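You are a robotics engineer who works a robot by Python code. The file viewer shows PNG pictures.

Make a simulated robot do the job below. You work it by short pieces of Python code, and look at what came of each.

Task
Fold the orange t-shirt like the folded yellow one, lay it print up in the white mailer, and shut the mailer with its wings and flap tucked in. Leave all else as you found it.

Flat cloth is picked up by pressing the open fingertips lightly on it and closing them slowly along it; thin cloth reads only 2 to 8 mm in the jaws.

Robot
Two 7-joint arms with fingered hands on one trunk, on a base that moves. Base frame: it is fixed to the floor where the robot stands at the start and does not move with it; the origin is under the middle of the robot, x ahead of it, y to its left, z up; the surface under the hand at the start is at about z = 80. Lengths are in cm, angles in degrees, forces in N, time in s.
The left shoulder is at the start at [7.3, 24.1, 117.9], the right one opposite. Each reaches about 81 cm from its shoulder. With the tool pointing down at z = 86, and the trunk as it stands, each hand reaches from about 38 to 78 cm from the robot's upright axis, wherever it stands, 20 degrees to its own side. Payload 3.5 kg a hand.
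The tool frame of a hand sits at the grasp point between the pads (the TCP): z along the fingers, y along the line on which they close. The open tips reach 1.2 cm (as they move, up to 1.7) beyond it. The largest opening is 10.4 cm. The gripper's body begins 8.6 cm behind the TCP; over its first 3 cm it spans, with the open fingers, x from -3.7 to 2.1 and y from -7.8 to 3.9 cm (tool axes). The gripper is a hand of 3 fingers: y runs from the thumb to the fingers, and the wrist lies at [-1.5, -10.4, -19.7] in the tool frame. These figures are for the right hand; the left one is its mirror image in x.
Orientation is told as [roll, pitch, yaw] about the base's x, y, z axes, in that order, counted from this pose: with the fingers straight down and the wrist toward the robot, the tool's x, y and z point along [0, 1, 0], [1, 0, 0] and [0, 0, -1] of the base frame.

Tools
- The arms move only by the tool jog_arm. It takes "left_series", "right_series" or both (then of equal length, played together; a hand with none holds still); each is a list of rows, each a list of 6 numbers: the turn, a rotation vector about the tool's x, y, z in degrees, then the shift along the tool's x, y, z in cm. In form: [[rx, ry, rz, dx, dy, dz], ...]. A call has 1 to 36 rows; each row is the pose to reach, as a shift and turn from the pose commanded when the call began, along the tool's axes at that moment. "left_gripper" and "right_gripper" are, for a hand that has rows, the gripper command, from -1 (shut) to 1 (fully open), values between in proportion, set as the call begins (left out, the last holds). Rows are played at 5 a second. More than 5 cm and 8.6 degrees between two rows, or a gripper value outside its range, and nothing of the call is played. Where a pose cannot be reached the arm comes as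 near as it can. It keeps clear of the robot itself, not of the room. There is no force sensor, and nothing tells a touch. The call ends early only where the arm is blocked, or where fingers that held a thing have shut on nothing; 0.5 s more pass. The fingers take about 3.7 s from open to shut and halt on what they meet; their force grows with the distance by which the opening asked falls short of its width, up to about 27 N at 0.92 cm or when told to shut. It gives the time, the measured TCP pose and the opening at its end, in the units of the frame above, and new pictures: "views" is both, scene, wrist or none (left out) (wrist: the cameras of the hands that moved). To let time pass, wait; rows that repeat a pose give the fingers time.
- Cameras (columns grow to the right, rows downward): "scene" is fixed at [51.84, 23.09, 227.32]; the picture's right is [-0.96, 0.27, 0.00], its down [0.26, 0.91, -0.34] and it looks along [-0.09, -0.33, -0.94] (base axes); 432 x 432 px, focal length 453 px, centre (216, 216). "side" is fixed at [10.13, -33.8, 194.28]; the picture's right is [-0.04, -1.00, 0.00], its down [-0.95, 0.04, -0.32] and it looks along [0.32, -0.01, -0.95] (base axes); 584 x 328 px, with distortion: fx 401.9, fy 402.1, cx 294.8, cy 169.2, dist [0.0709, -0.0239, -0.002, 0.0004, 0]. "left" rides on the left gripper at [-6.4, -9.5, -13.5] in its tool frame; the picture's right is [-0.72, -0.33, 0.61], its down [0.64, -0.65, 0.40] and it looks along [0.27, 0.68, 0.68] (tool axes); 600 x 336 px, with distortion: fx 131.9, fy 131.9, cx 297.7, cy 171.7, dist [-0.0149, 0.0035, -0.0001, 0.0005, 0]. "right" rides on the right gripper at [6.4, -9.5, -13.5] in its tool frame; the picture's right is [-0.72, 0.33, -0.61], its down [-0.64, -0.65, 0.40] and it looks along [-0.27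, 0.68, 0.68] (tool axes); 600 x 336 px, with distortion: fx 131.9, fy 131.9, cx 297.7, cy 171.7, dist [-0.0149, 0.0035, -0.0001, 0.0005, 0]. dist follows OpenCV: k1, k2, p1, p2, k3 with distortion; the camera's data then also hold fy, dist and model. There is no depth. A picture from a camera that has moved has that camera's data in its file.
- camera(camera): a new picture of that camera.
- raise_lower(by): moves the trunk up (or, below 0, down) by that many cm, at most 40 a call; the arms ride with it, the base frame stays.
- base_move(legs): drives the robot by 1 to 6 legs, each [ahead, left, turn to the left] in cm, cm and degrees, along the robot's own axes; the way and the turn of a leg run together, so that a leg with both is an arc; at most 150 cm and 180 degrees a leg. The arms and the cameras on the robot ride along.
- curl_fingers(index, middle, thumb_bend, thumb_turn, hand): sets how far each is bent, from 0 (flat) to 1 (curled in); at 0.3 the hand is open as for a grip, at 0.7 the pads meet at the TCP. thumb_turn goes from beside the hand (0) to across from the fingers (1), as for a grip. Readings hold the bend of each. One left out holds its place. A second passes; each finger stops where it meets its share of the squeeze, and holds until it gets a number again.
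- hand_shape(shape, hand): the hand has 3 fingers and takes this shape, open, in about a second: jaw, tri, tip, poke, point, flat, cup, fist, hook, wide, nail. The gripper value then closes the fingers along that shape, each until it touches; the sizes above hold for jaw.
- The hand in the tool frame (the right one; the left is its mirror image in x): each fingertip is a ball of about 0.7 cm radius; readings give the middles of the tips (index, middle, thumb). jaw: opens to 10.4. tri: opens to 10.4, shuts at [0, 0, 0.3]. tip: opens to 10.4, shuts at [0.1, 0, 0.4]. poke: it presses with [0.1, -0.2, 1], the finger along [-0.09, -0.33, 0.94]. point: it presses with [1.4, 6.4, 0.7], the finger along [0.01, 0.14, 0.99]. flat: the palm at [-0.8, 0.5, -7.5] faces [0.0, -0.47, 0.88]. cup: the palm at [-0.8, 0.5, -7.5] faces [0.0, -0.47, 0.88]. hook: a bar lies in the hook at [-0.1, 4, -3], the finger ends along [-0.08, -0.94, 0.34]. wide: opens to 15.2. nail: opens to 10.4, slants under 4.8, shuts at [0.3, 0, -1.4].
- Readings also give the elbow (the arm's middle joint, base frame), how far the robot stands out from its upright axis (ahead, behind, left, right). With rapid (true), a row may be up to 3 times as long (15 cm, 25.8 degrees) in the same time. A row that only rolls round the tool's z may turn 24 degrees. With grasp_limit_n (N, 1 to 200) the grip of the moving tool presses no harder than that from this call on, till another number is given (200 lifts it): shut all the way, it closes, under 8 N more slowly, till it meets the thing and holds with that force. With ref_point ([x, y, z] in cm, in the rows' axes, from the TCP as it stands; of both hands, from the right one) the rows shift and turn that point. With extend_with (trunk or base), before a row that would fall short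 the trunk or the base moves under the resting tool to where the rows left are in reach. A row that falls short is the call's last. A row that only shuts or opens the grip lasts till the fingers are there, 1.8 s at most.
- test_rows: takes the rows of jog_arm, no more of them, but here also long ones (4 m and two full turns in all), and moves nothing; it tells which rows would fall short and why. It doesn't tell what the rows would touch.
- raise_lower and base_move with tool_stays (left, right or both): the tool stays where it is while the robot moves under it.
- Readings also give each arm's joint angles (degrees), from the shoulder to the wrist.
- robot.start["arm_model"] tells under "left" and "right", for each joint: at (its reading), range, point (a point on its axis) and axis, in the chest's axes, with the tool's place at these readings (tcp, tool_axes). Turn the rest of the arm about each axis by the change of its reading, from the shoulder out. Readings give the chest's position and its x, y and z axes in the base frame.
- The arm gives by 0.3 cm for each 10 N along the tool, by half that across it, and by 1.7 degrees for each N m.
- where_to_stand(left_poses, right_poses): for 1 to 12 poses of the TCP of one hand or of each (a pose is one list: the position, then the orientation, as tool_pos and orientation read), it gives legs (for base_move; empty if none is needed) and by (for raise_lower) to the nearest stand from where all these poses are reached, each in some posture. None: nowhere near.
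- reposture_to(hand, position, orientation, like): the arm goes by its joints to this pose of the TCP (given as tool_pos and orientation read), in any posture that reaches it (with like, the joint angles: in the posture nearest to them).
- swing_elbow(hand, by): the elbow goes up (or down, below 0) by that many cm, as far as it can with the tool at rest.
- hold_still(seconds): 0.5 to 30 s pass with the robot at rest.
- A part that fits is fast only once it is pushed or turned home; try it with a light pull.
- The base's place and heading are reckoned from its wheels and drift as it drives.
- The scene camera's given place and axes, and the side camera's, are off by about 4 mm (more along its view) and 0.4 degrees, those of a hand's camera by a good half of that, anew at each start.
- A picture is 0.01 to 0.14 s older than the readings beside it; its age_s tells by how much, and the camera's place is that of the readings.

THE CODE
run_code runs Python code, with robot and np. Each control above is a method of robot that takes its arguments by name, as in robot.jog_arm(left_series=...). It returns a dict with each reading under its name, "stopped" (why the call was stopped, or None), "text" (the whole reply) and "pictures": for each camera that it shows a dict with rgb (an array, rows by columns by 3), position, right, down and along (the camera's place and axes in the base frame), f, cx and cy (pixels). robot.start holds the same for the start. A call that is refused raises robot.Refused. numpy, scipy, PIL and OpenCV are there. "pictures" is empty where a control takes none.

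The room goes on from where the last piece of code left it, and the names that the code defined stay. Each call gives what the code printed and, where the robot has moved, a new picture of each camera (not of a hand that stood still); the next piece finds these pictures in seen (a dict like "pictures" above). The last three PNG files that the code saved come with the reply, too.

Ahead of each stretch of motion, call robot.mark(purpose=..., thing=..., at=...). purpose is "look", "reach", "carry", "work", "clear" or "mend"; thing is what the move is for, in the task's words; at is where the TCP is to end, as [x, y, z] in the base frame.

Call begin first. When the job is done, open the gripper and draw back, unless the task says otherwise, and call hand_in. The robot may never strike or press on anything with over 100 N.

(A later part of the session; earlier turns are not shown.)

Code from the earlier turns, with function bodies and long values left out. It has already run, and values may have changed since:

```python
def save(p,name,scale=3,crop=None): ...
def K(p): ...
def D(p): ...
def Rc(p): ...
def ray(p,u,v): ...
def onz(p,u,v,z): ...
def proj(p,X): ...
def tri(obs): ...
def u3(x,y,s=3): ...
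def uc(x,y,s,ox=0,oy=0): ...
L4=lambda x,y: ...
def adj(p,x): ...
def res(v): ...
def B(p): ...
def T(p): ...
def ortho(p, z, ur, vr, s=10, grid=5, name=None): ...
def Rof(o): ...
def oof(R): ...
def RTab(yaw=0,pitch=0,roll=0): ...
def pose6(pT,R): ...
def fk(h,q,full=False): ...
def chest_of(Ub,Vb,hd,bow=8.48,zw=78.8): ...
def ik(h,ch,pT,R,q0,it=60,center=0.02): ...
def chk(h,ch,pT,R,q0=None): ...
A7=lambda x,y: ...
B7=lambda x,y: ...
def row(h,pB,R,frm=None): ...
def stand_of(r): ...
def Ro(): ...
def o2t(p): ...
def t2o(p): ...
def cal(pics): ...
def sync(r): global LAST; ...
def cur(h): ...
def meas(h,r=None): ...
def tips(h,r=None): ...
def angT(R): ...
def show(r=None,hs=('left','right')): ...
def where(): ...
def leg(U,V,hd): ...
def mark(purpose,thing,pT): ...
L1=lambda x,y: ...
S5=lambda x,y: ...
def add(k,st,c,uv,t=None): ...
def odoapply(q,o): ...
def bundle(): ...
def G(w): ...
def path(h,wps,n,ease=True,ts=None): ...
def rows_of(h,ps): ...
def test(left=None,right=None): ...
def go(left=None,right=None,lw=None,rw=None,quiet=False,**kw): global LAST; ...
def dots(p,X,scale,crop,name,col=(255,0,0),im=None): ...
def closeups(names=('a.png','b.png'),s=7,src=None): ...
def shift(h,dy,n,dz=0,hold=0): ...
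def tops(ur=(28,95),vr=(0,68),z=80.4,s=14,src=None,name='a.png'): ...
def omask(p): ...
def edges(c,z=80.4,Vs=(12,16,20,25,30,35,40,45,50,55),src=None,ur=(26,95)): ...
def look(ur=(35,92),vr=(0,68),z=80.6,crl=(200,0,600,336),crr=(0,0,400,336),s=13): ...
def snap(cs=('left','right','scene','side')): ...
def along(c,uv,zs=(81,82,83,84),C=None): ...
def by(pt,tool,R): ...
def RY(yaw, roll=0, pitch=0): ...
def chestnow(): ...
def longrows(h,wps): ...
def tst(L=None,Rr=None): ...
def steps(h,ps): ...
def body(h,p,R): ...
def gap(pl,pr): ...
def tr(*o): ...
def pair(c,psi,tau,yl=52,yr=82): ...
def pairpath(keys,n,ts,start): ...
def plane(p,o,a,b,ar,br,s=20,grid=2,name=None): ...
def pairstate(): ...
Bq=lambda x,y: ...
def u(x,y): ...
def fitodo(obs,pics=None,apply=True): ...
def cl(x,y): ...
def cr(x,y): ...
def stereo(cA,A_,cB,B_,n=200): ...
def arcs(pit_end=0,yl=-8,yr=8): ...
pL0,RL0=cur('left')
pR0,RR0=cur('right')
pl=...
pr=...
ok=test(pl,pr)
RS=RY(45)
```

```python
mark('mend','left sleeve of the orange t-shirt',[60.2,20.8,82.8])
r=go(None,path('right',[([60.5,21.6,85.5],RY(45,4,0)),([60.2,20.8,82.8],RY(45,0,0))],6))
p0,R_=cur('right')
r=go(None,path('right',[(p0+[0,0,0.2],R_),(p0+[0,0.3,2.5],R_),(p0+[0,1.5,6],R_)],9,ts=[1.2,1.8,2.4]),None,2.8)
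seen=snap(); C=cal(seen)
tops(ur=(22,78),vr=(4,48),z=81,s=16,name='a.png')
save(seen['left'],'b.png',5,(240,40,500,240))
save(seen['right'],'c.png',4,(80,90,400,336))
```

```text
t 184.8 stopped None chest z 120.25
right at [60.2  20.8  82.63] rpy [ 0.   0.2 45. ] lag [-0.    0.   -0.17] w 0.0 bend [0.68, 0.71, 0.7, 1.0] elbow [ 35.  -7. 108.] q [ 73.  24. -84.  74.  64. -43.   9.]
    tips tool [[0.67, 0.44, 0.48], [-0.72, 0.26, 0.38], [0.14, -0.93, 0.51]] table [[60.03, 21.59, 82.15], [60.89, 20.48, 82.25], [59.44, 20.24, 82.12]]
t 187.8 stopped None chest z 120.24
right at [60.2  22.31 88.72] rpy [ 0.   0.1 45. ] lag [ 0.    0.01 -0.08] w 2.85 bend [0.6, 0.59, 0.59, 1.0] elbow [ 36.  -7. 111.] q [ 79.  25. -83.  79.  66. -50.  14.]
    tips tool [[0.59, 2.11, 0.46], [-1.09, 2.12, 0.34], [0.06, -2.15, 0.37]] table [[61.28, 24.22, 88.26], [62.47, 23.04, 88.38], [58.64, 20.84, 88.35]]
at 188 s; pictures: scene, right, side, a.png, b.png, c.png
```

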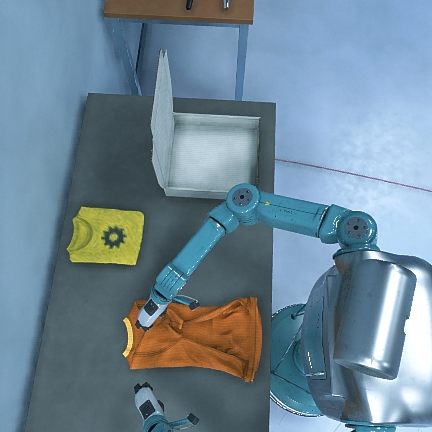

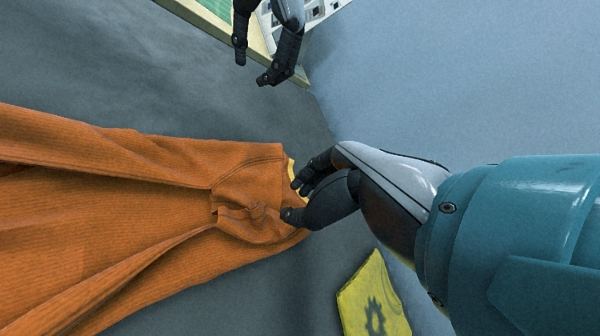

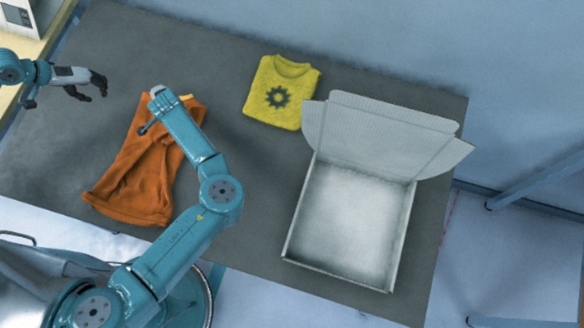

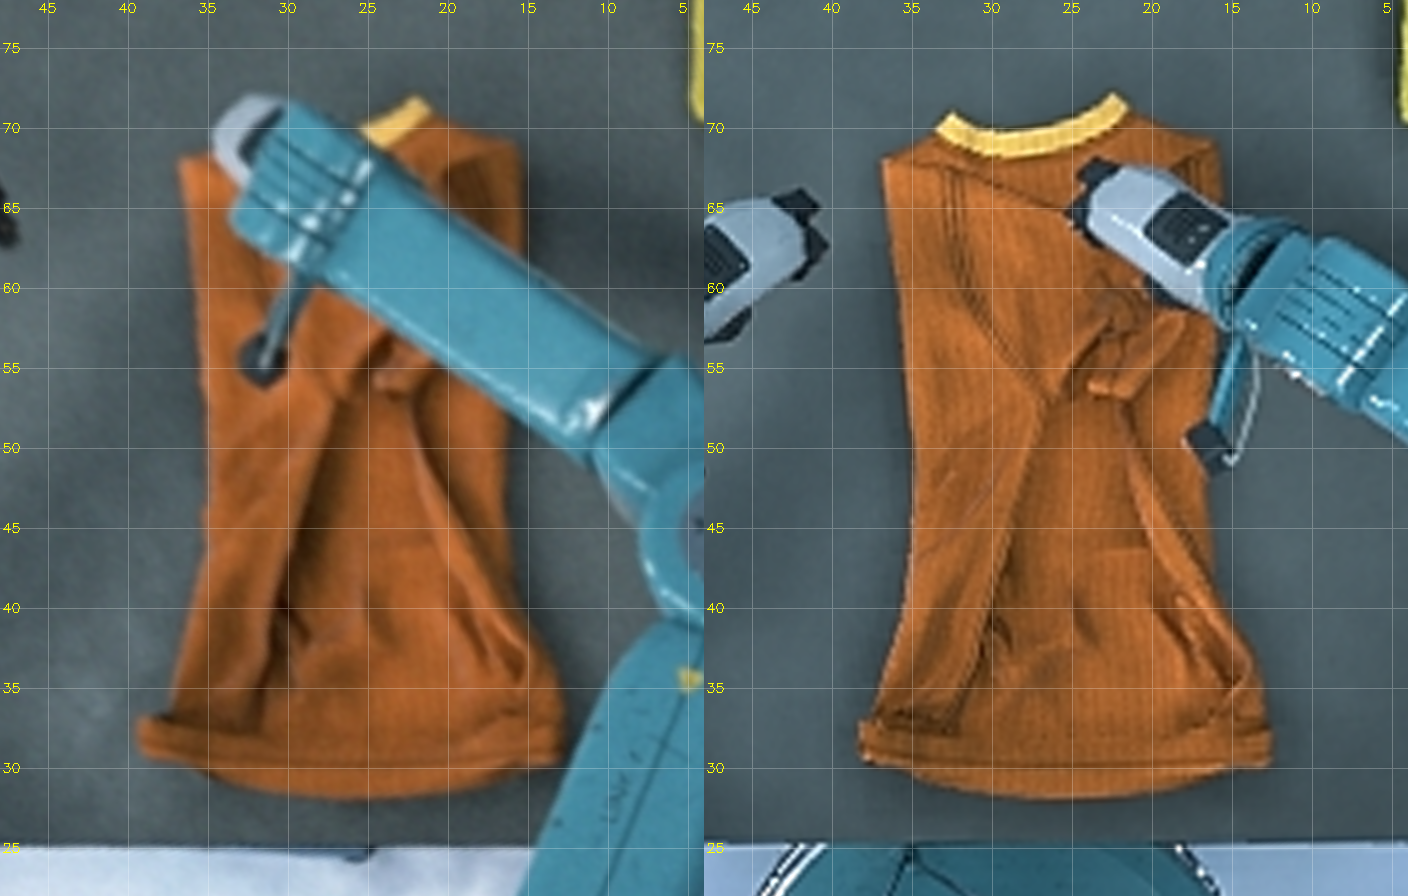

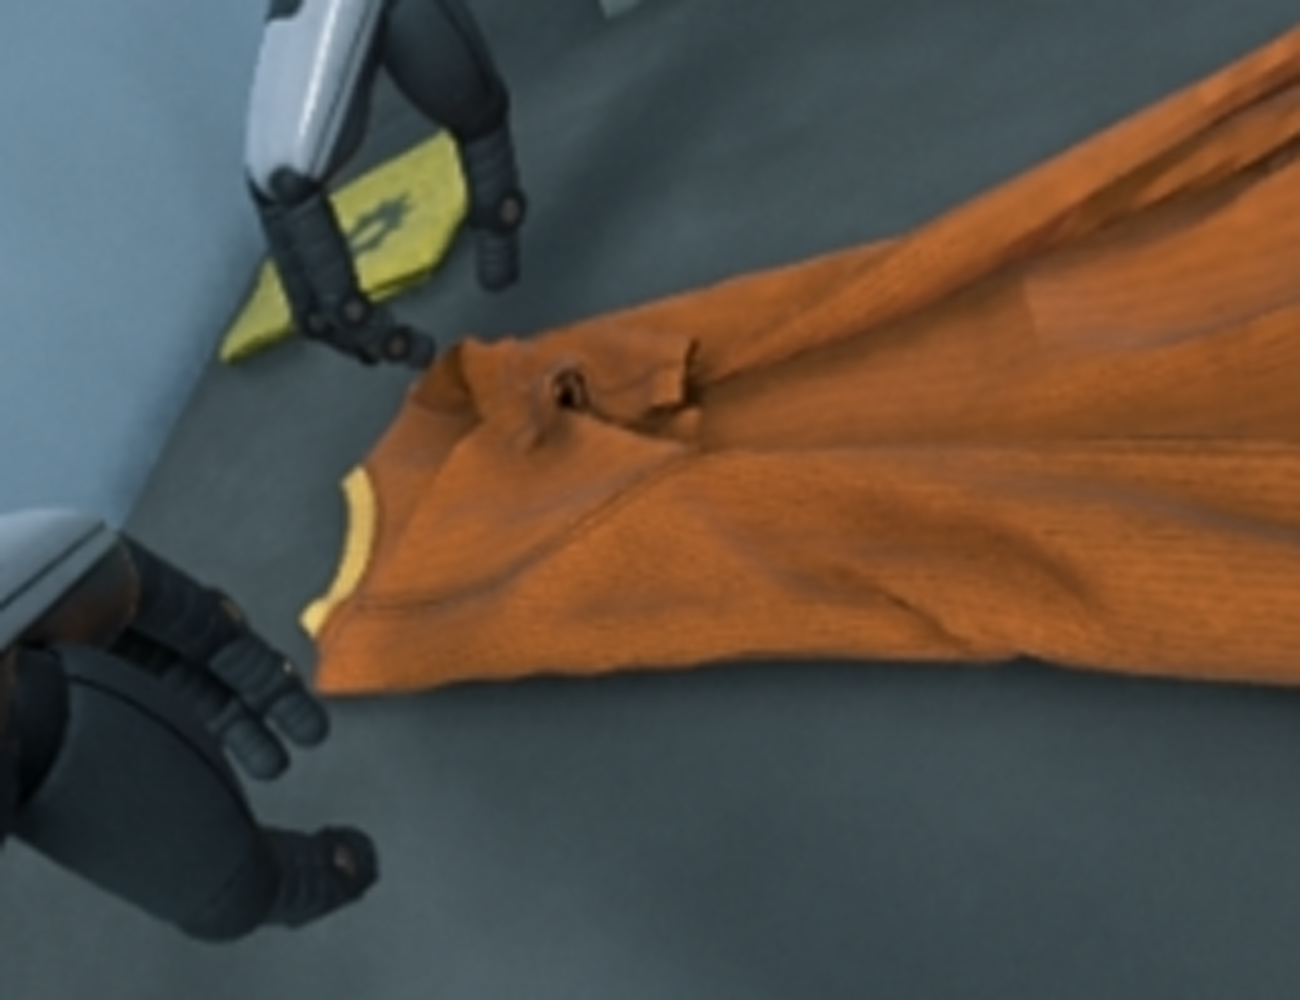

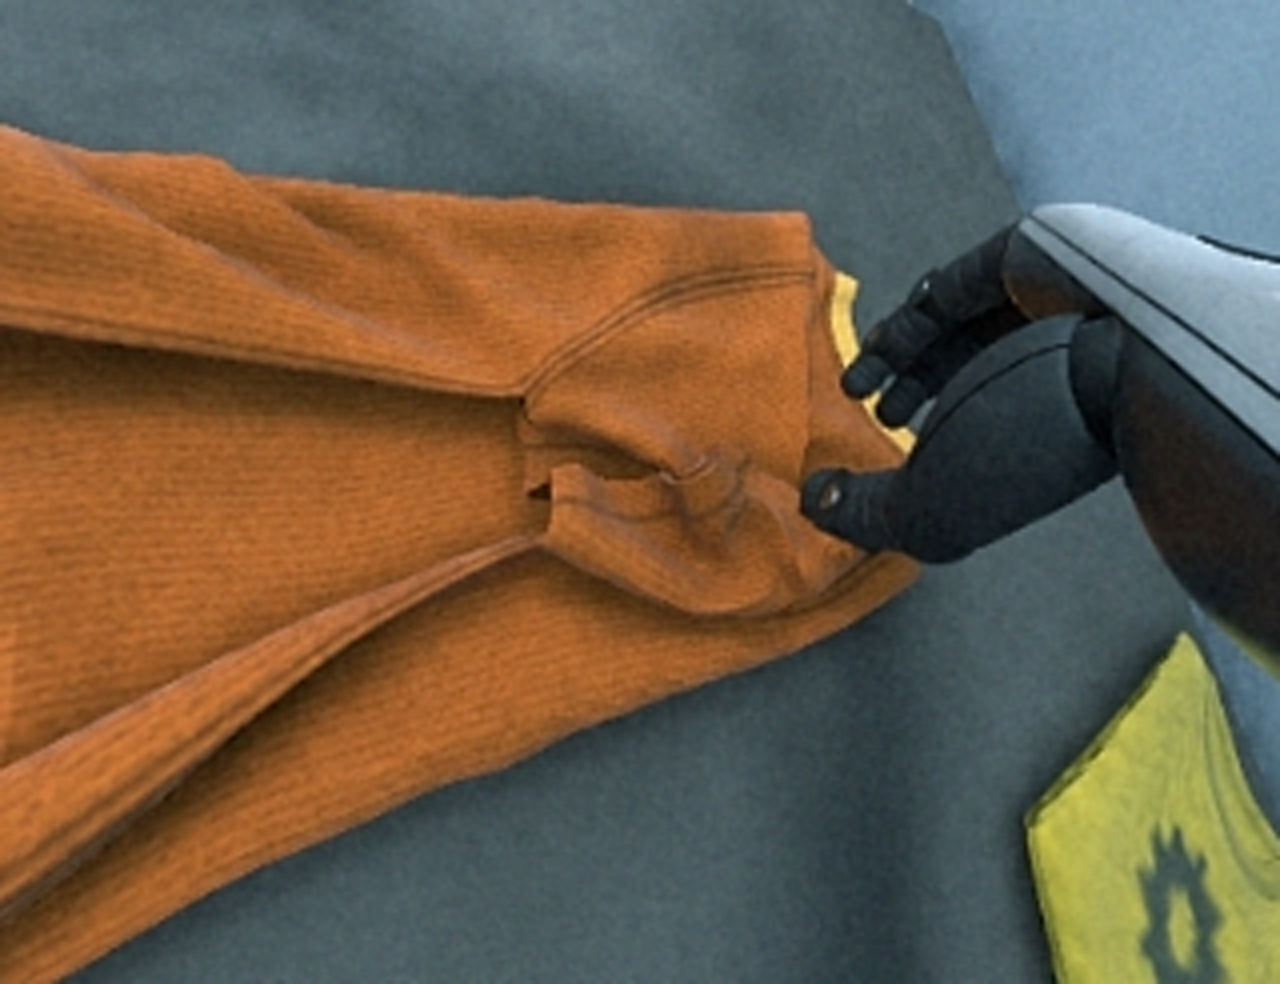

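```python
def cl(x,y): return uc(x,y,5,240,40)
def cr(x,y): return uc(x,y,4,80,90)
print('cuff low',tr(('left',cl(682,402)),('right',cr(556,466))))
print('cuff hump low',tr(('left',cl(690,340)),('right',cr(551,530))))
print('ridge',tr(('left',cl(566,372)),('right',cr(690,478))))
print('tip',tr(('left',cl(533,446)),('right',cr(746,457))))
save(seen['left'],'b.png',14,(310,90,400,150))
save(seen['right'],'c.png',11,(200,185,320,260))
```

```text
cuff low (array([52.88, 23.95, 82.09]), [0.01, 0.01])
cuff hump low (array([52.49, 21.86, 83.22]), [0.13, 0.13])
ridge (array([56.87, 22.5 , 83.73]), [0.27, 0.27])
tip (array([59.89, 23.18, 80.86]), [0.41, 0.41])
at 188 s; pictures: b.png, c.png
```

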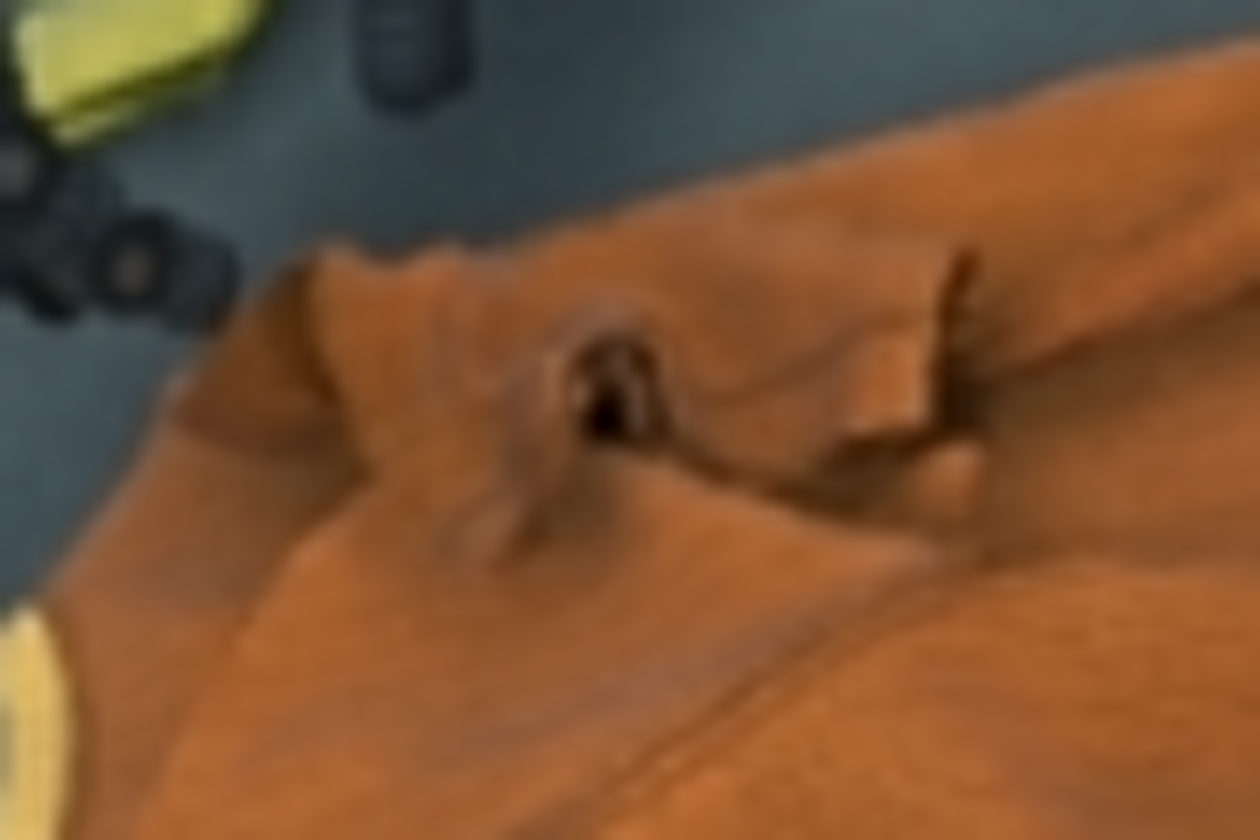

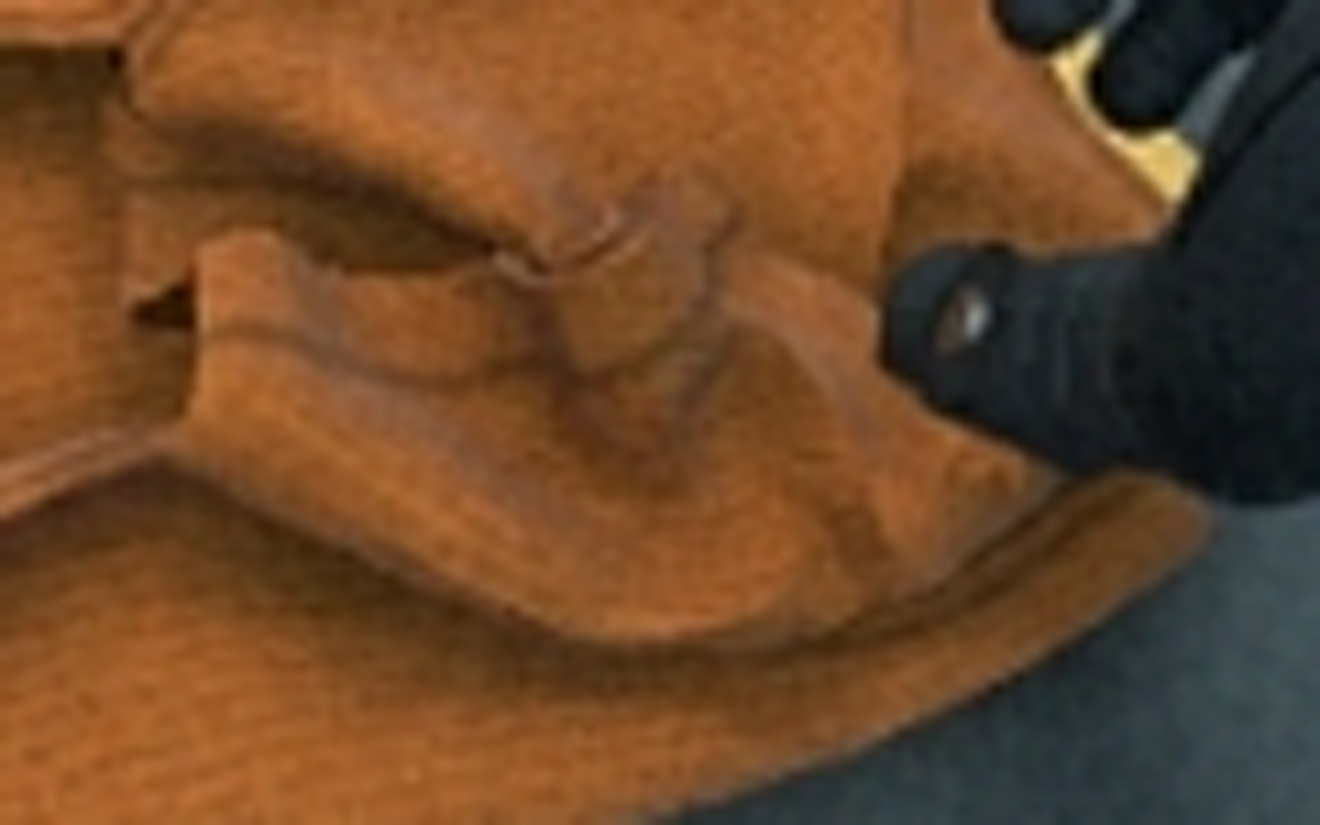

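```python
def cl(x,y): return uc(x,y,14,310,90)
def cr(x,y): return uc(x,y,11,200,185)
for n,uv in [('apex',cl(322,248)),('b2',cl(450,248)),('b3',cl(700,215)),('edge mid',cl(345,400)),('edge x',cl(378,482))]:
    print(n,end=' '); along('left',uv,(81,82,83,84,85),C=C)
for n,uv in [('s1',cr(600,638)),('s2',cr(760,625)),('s3',cr(910,585)),('s4',cr(1040,475)),('e',cr(880,300))]:
    print(n,end=' '); along('right',uv,(81,82,83,84,85),C=C)
```

```text
apex left [332.5 107.2] [[65.5, 13.5, 81.0], [64.6, 15.0, 82.0], [63.8, 16.5, 83.0], [62.9, 18.1, 84.0], [62.1, 19.6, 85.0]]
b2 left [341.7 107.2] [[62.4, 14.9, 81.0], [61.7, 16.3, 82.0], [61.0, 17.8, 83.0], [60.3, 19.3, 84.0], [59.6, 20.7, 85.0]]
b3 left [359.5 104.9] [[57.5, 16.2, 81.0], [57.0, 17.6, 82.0], [56.5, 19.0, 83.0], [56.0, 20.4, 84.0], [55.5, 21.8, 85.0]]
edge mid left [334.2 118.1] [[63.7, 18.5, 81.0], [62.9, 19.8, 82.0], [62.2, 21.1, 83.0], [61.4, 22.4, 84.0], [60.6, 23.7, 85.0]]
edge x left [336.5 124. ] [[62.4, 21.1, 81.0], [61.7, 22.2, 82.0], [61.0, 23.4, 83.0], [60.3, 24.6, 84.0], [59.6, 25.8, 85.0]]
s1 right [254.1 242.5] [[57.1, 18.0, 81.0], [56.7, 18.1, 82.0], [56.3, 18.2, 83.0], [55.9, 18.3, 84.0], [55.6, 18.4, 85.0]]
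s2 right [268.6 241.4] [[59.4, 17.4, 81.0], [58.9, 17.5, 82.0], [58.4, 17.6, 83.0], [57.9, 17.8, 84.0], [57.4, 17.9, 85.0]]
s3 right [282.3 237.7] [[61.9, 17.1, 81.0], [61.3, 17.2, 82.0], [60.7, 17.4, 83.0], [60.1, 17.5, 84.0], [59.5, 17.7, 85.0]]
s4 right [294.1 227.7] [[64.8, 17.9, 81.0], [64.1, 18.0, 82.0], [63.3, 18.1, 83.0], [62.6, 18.2, 84.0], [61.8, 18.3, 85.0]]
e right [279.5 211.8] [[62.6, 21.3, 81.0], [61.9, 21.3, 82.0], [61.3, 21.2, 83.0], [60.6, 21.2, 84.0], [60.0, 21.1, 85.0]]
at 188 s; pictures: none, as the robot has not moved
```

```python
RS=RY(72)
pr=path('right',[([60.7,19.4,86],RY(68)),([60.8,19.0,82.65],RS)],7)
print(steps('right',pr))
mark('reach','right sleeve of the orange t-shirt',[60.8,19.0,82.65])
r=go(None,pr,None,3.6)
r=go(None,[cur('right')],None,0)
mark('mend','right sleeve of the orange t-shirt',[61.3,24,88.3])
r=go(None,path('right',[([61.1,20,87],RY(72,6,0)),([61.3,24,88.3],RY(76,18,0))],7))
seen=snap(); C=cal(seen)
tops(ur=(22,78),vr=(4,48),z=81,s=16,name='a.png')
save(seen['left'],'b.png',5,(240,40,500,240))
save(seen['right'],'c.png',4,(80,90,400,336))
```

```text
(np.float64(1.75), np.float64(5.24))
t 189.7 stopped None chest z 120.24
right at [60.79 18.99 82.54] rpy [ 0.1 -0.1 72.1] lag [-0.01 -0.01 -0.11] w 3.54 bend [0.57, 0.56, 0.57, 1.0] elbow [ 35.  -5. 108.] q [ 72.  20. -75.  55.  94. -53. -48.]
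    tips tool [[0.62, 2.51, 0.34], [-1.09, 2.51, 0.4], [0.05, -2.59, 0.2]] table [[60.98, 21.57, 82.21], [62.6, 21.04, 82.14], [59.95, 16.54, 82.34]]
t 191.9 stopped None chest z 120.24
right at [60.82 18.95 82.56] rpy [ 0.  0. 72.] lag [ 0.02 -0.05 -0.09] w 0.0 bend [0.7, 0.71, 0.7, 1.0] elbow [ 35.  -5. 108.] q [ 72.  20. -76.  55.  94. -53. -48.]
    tips tool [[0.6, 0.57, 0.49], [-1.21, 0.2, 0.51], [0.08, -0.87, 0.41]] table [[60.42, 19.68, 82.07], [62.03, 18.77, 82.05], [60.47, 18.15, 82.15]]
t 193.8 stopped None chest z 120.25
right at [61.32 23.95 88.21] rpy [  4.7 -17.4  75. ] lag [ 0.02 -0.05 -0.09] w 0.0 bend [0.69, 0.71, 0.7, 1.0] elbow [ 35.  -4. 107.] q [ 70.  18. -65.  52. 109. -55. -62.]
    tips tool [[0.6, 0.57, 0.49], [-1.17, 0.11, 0.47], [0.08, -0.87, 0.41]] table [[60.88, 24.76, 87.96], [62.48, 23.92, 87.7], [61.02, 23.29, 87.57]]
at 194 s; pictures: scene, right, side, a.png, b.png, c.png
```

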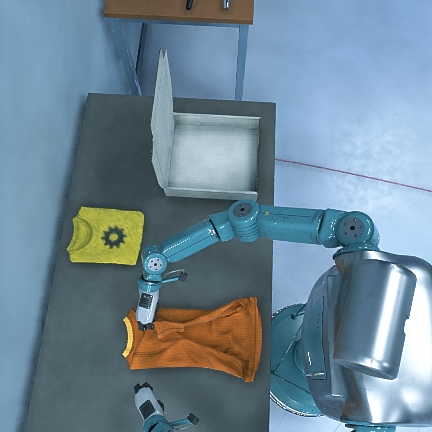

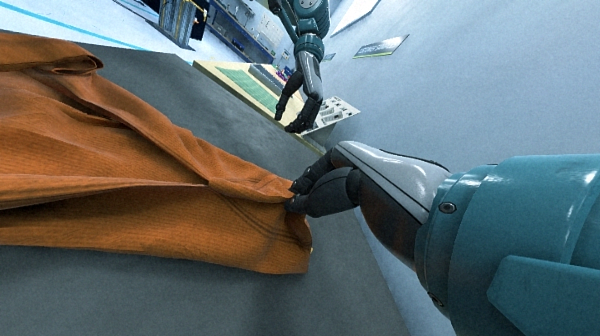

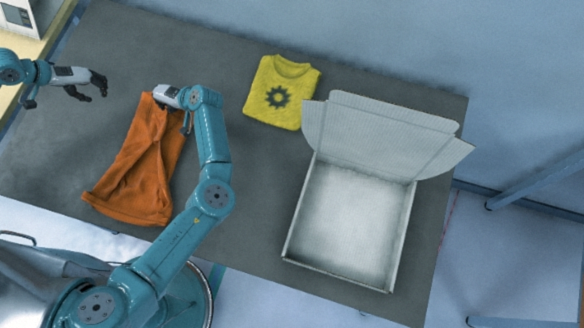

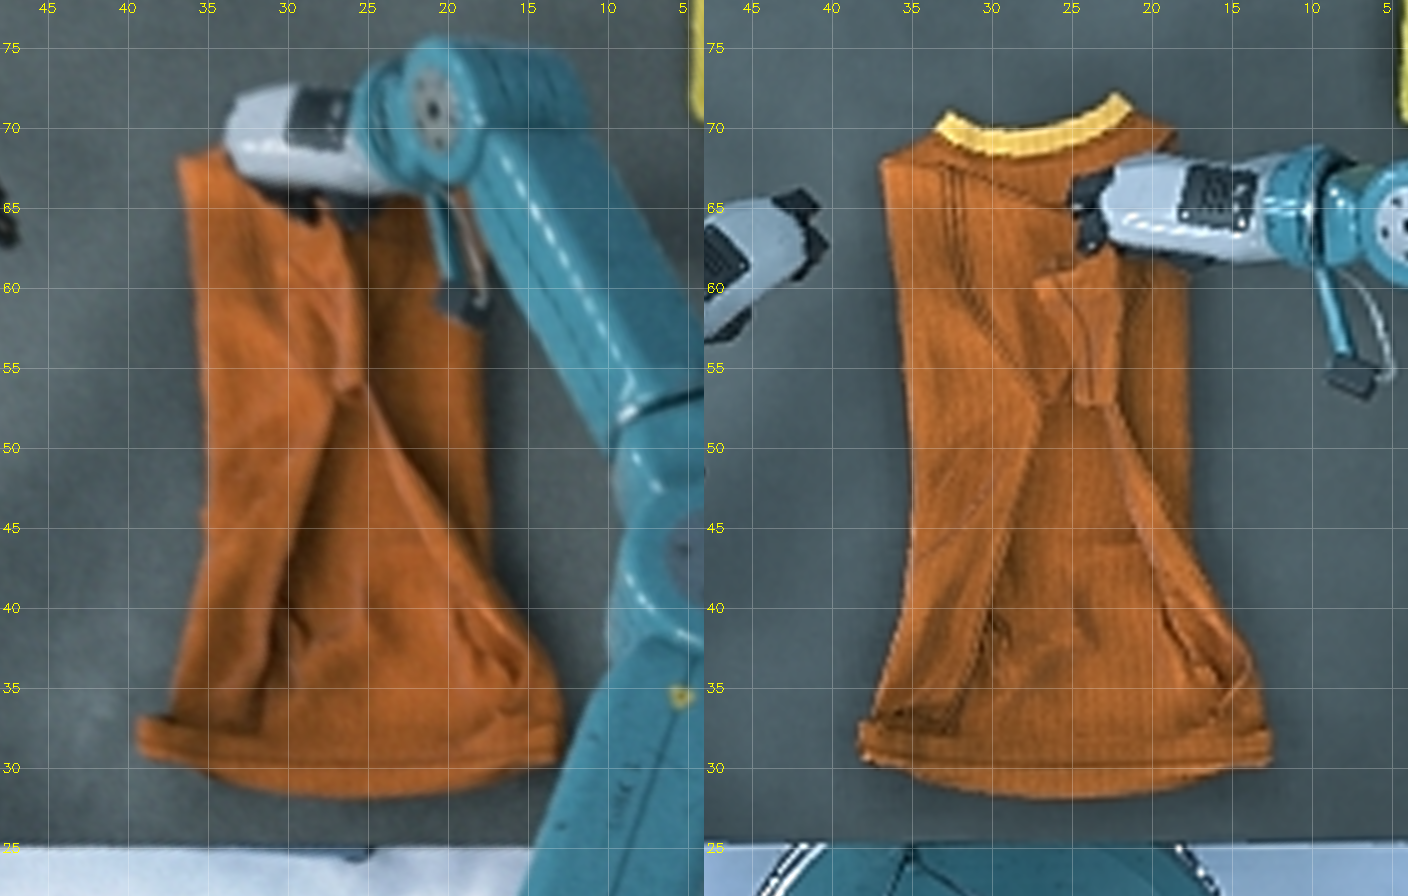

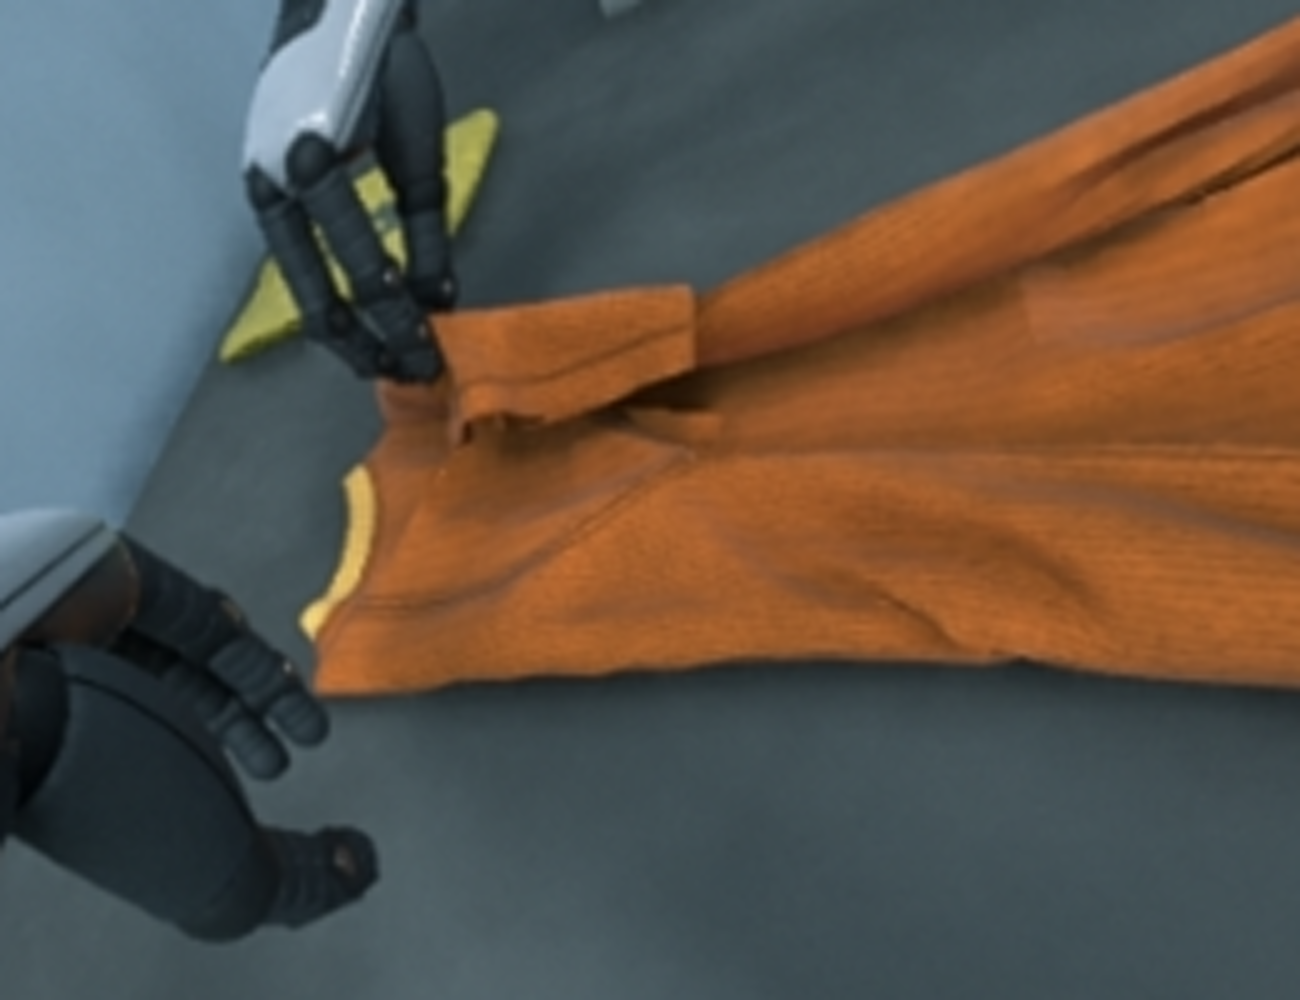

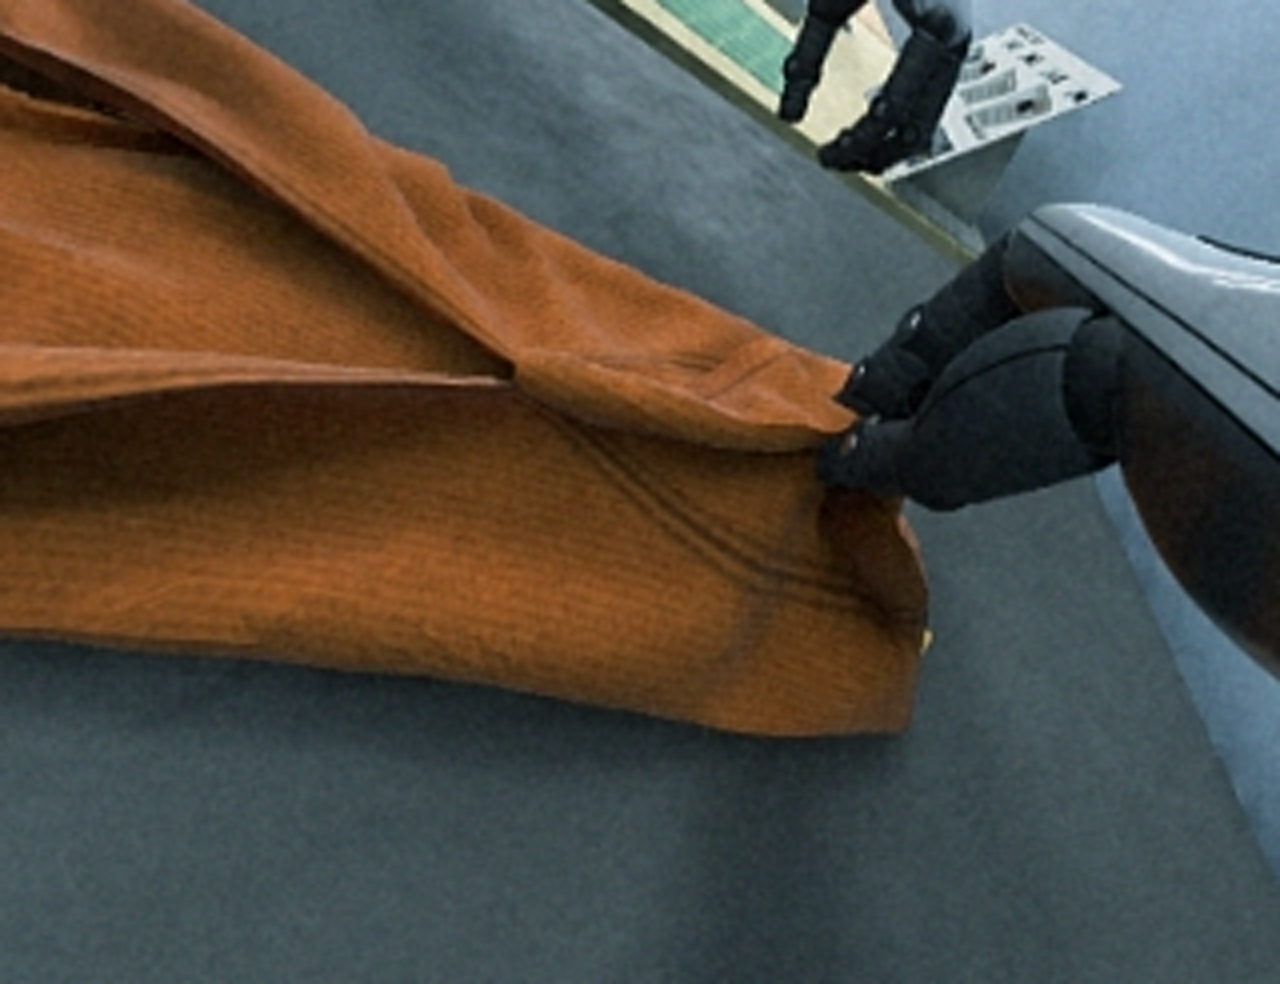

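```python
mark('mend','right sleeve of the orange t-shirt',[61.3,26.6,82.8])
RS=RY(76,18,0)
r=go(None,path('right',[([61.3,26.4,85.3],RS),([61.3,26.6,82.9],RY(76,8,0))],6))
RS=RY(76,0,0)
pr=path('right',[([61.3,26.8,82.9],RY(76,4,0)),([60.3,29.5,82.9],RS),([59.5,31,84.5],RS),([55,28,90],RY(70,0,0))],13,ts=[1,1.8,2.3,3.2])
r=go(None,pr,None,2.8)
seen=snap(); C=cal(seen)
tops(ur=(22,78),vr=(4,48),z=81,s=16,name='a.png')
save(seen['left'],'b.png',4,(240,0,600,240))
save(seen['right'],'c.png',3.5,(0,30,400,336))
```

```text
t 195.4 stopped None chest z 120.25
right at [61.28 26.66 82.83] rpy [ 1.9 -7.8 76.1] lag [-0.02  0.06 -0.07] w 0.0 bend [0.7, 0.71, 0.7, 1.0] elbow [ 36.   1. 107.] q [ 71.   8. -70.  40. 101. -53. -61.]
    tips tool [[0.6, 0.57, 0.49], [-1.17, 0.11, 0.47], [0.08, -0.87, 0.41]] table [[60.83, 27.42, 82.44], [62.44, 26.56, 82.34], [60.99, 25.9, 82.31]]
t 198.4 stopped None chest z 120.32
right at [55.02 27.99 89.92] rpy [-0.3  0.  69.9] lag [ 0.02 -0.01 -0.08] w 2.88 bend [0.59, 0.59, 0.58, 1.0] elbow [ 37.  -5. 112.] q [ 82.  21. -86.  80.  83. -50. -12.]
    tips tool [[0.55, 2.1, 0.47], [-1.12, 2.11, 0.38], [-0.01, -2.2, 0.34]] table [[55.22, 30.15, 89.45], [56.8, 29.59, 89.55], [54.27, 25.92, 89.58]]
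at 198 s; pictures: scene, right, side, a.png, b.png, c.png
```

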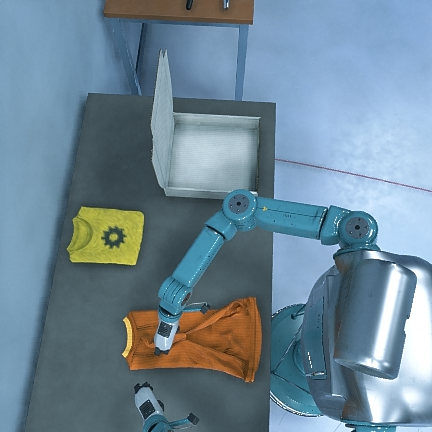

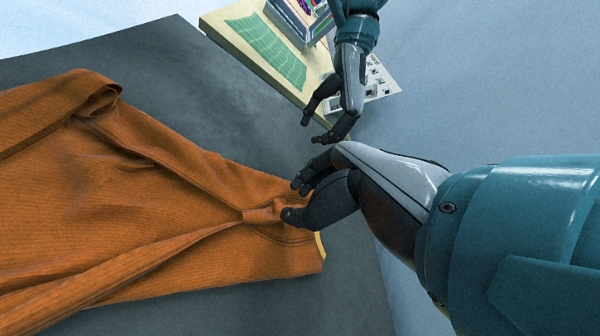

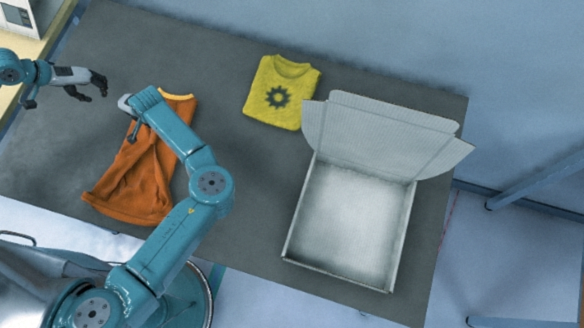

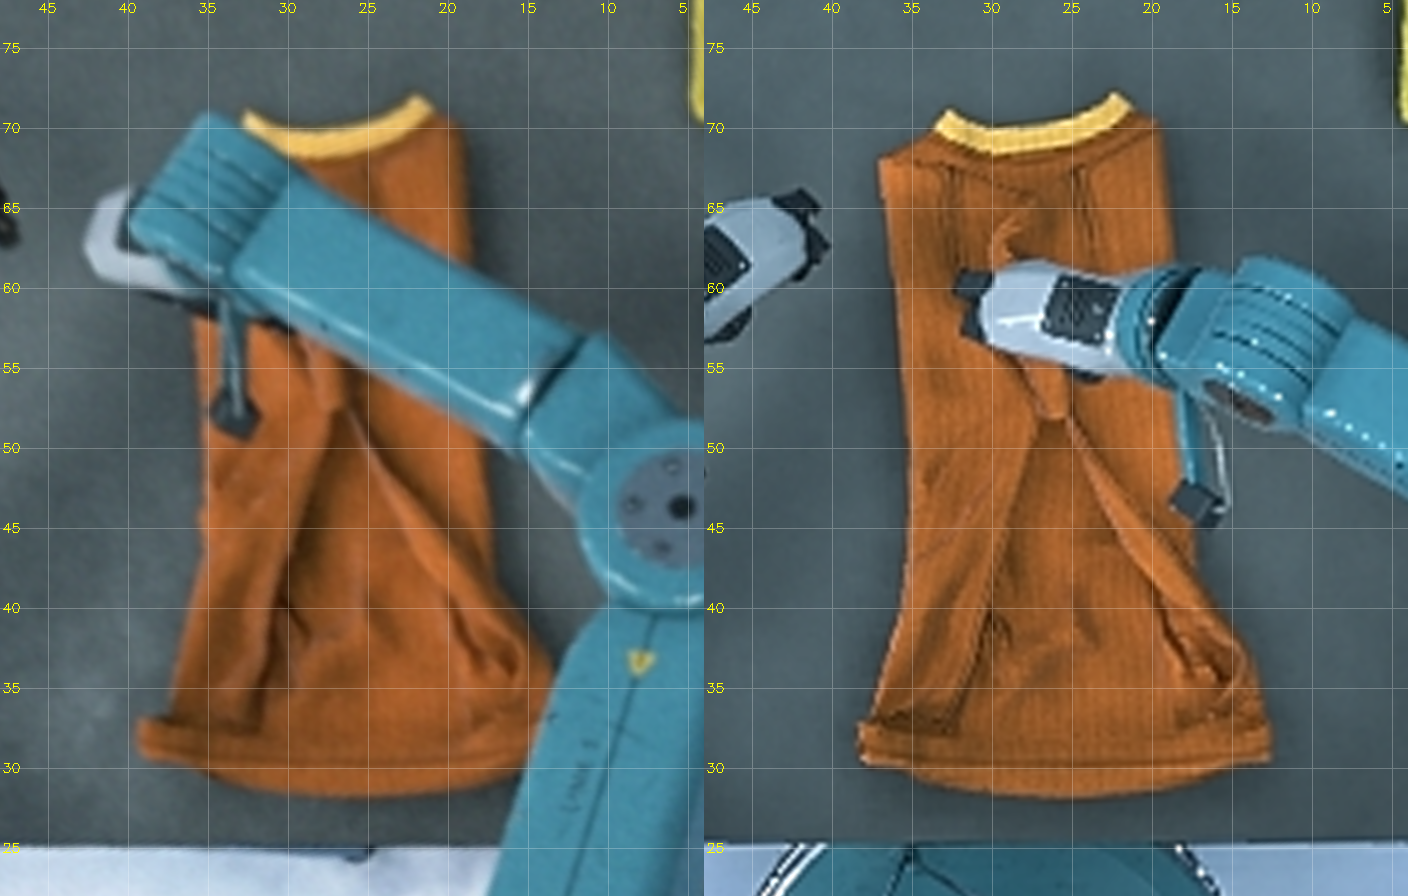

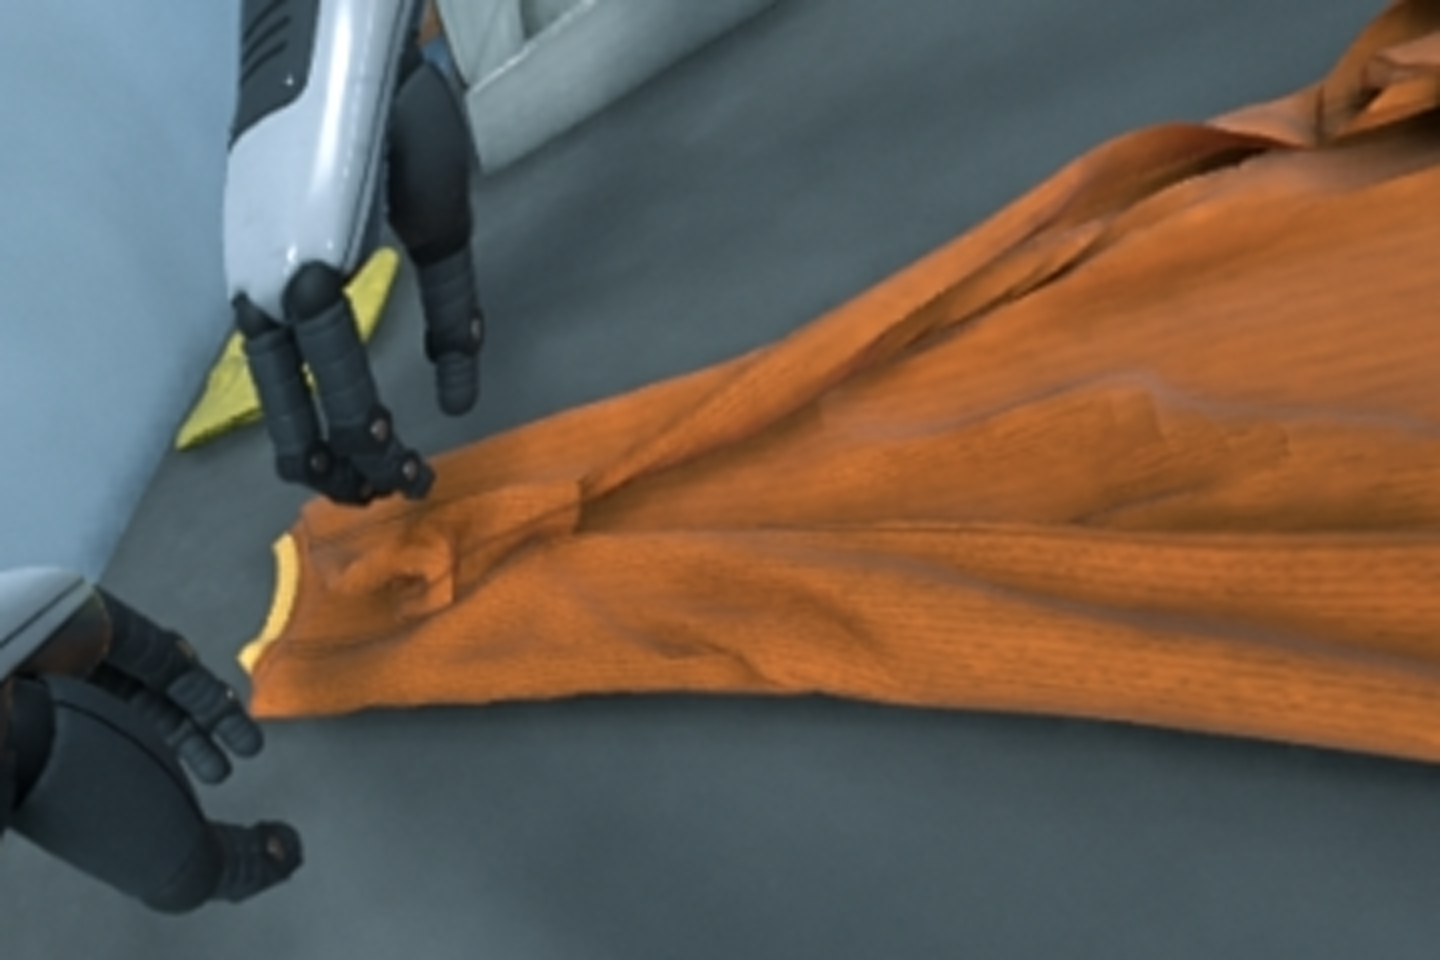

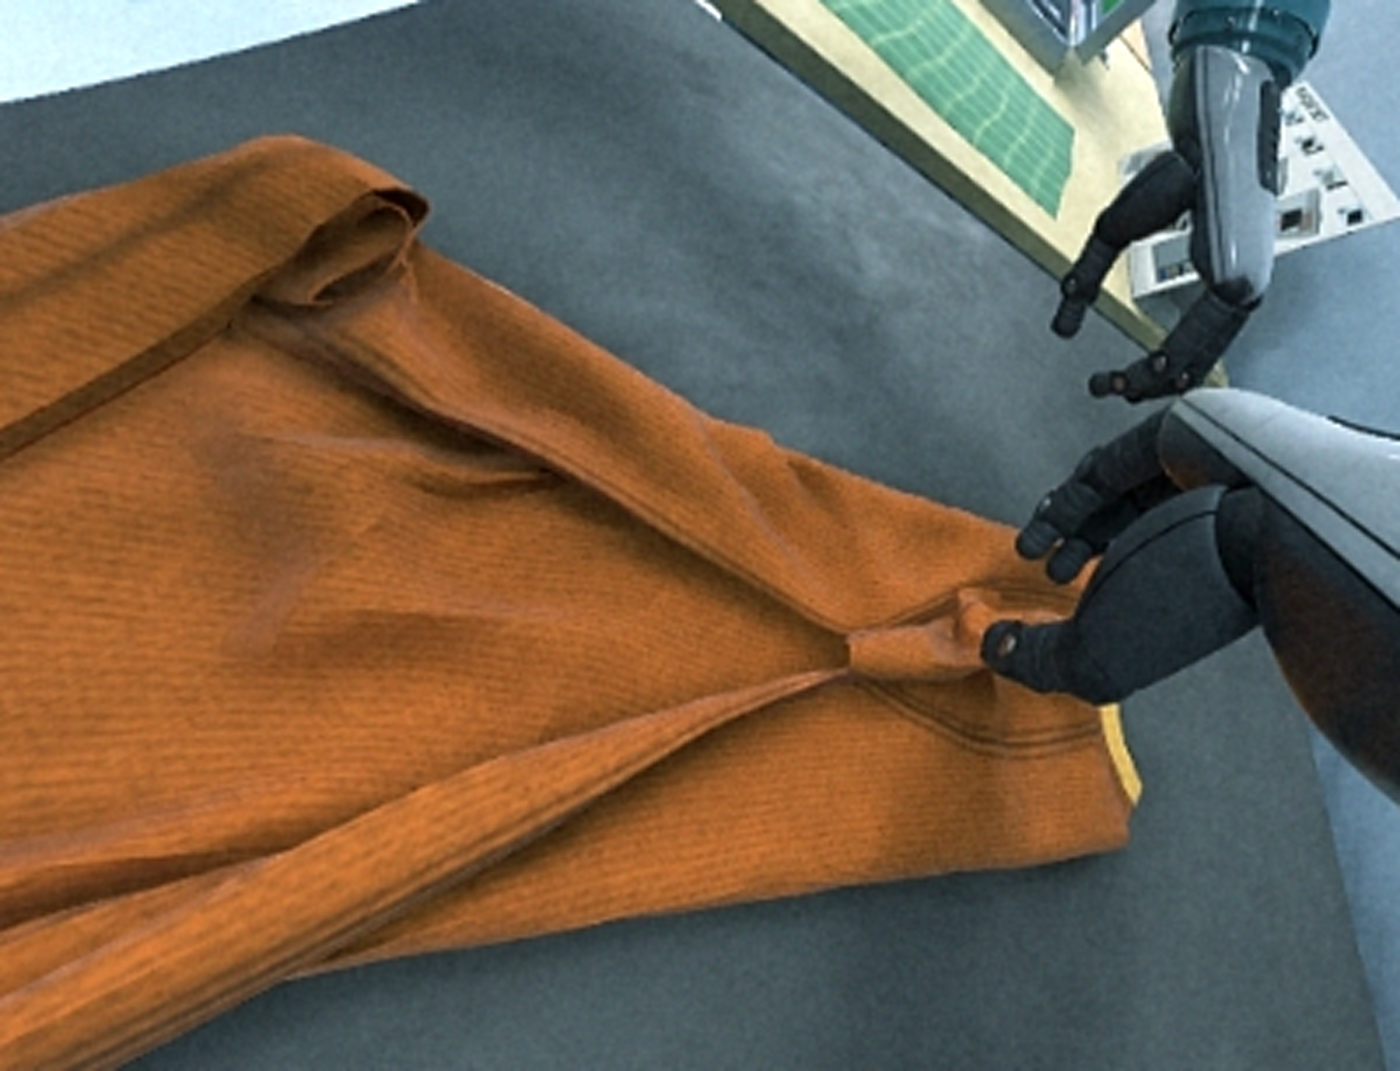

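```python
pl=path('left',[([47,40,91],RY(-58,-5,0)),([36.5,34.0,87.5],RY(-70,-5,5))],11)
pr=path('right',[([46,22,91],RY(70,3,0)),([36.5,17.0,87.5],RY(70,5,5))],11)
print(steps('left',pl),steps('right',pr)); ok=test(pl,pr); print(gap(pl,pr).min())
tst([([35,33.5,82.5],RY(-70,-5,5)),([29,33.5,82.4],RY(-70,-5,8)),([23.5,33.5,82.4],RY(-70,-5,12))],[([35,17.5,82.5],RY(70,5,5)),([29,17.5,82.4],RY(70,5,8)),([23.5,17.5,82.4],RY(70,5,12))])
if ok:
    mark('mend','hem of the orange t-shirt',[36.5,25.5,87.5])
    r=go(pl,pr)
    seen=snap(); C=cal(seen)
    tops(ur=(22,78),vr=(4,48),z=81,s=16,name='a.png')
    save(seen['left'],'b.png',4,(200,0,600,300))
    save(seen['right'],'c.png',4,(0,0,400,300))
```

```text
(np.float64(2.67), np.float64(2.88)) (np.float64(2.44), np.float64(1.17))
['every row is in reach']
7.6
['every row is in reach']
t 201.1 stopped None chest z 120.22
left at [36.56 33.86 87.43] rpy [ -6.6  -2.7 -69.8] lag [ 0.06 -0.14 -0.07] w 2.88 bend [0.6, 0.6, 0.58, 1.0] elbow [ 24.  71. 105.] q [ 53.  47. -67. 124.  66. -57.  -2.]
    tips tool [[-0.57, 2.14, 0.38], [1.15, 2.12, 0.38], [-0.04, -2.28, 0.34]] table [[36.73, 31.62, 87.22], [38.33, 32.22, 87.02], [35.71, 35.95, 86.99]]
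right at [36.57 16.97 87.4 ] rpy [ 6.6 -2.9 70. ] lag [ 0.07 -0.03 -0.1 ] w 2.88 bend [0.59, 0.59, 0.58, 1.0] elbow [ 26. -21. 111.] q [ 71.  56. -90. 127.  68. -42.   5.]
    tips tool [[0.55, 2.1, 0.47], [-1.12, 2.11, 0.38], [-0.01, -2.2, 0.34]] table [[36.73, 19.17, 87.1], [38.3, 18.61, 87.0], [35.79, 14.93, 86.95]]
at 201 s; pictures: scene, right, left, side, a.png, b.png, c.png
```

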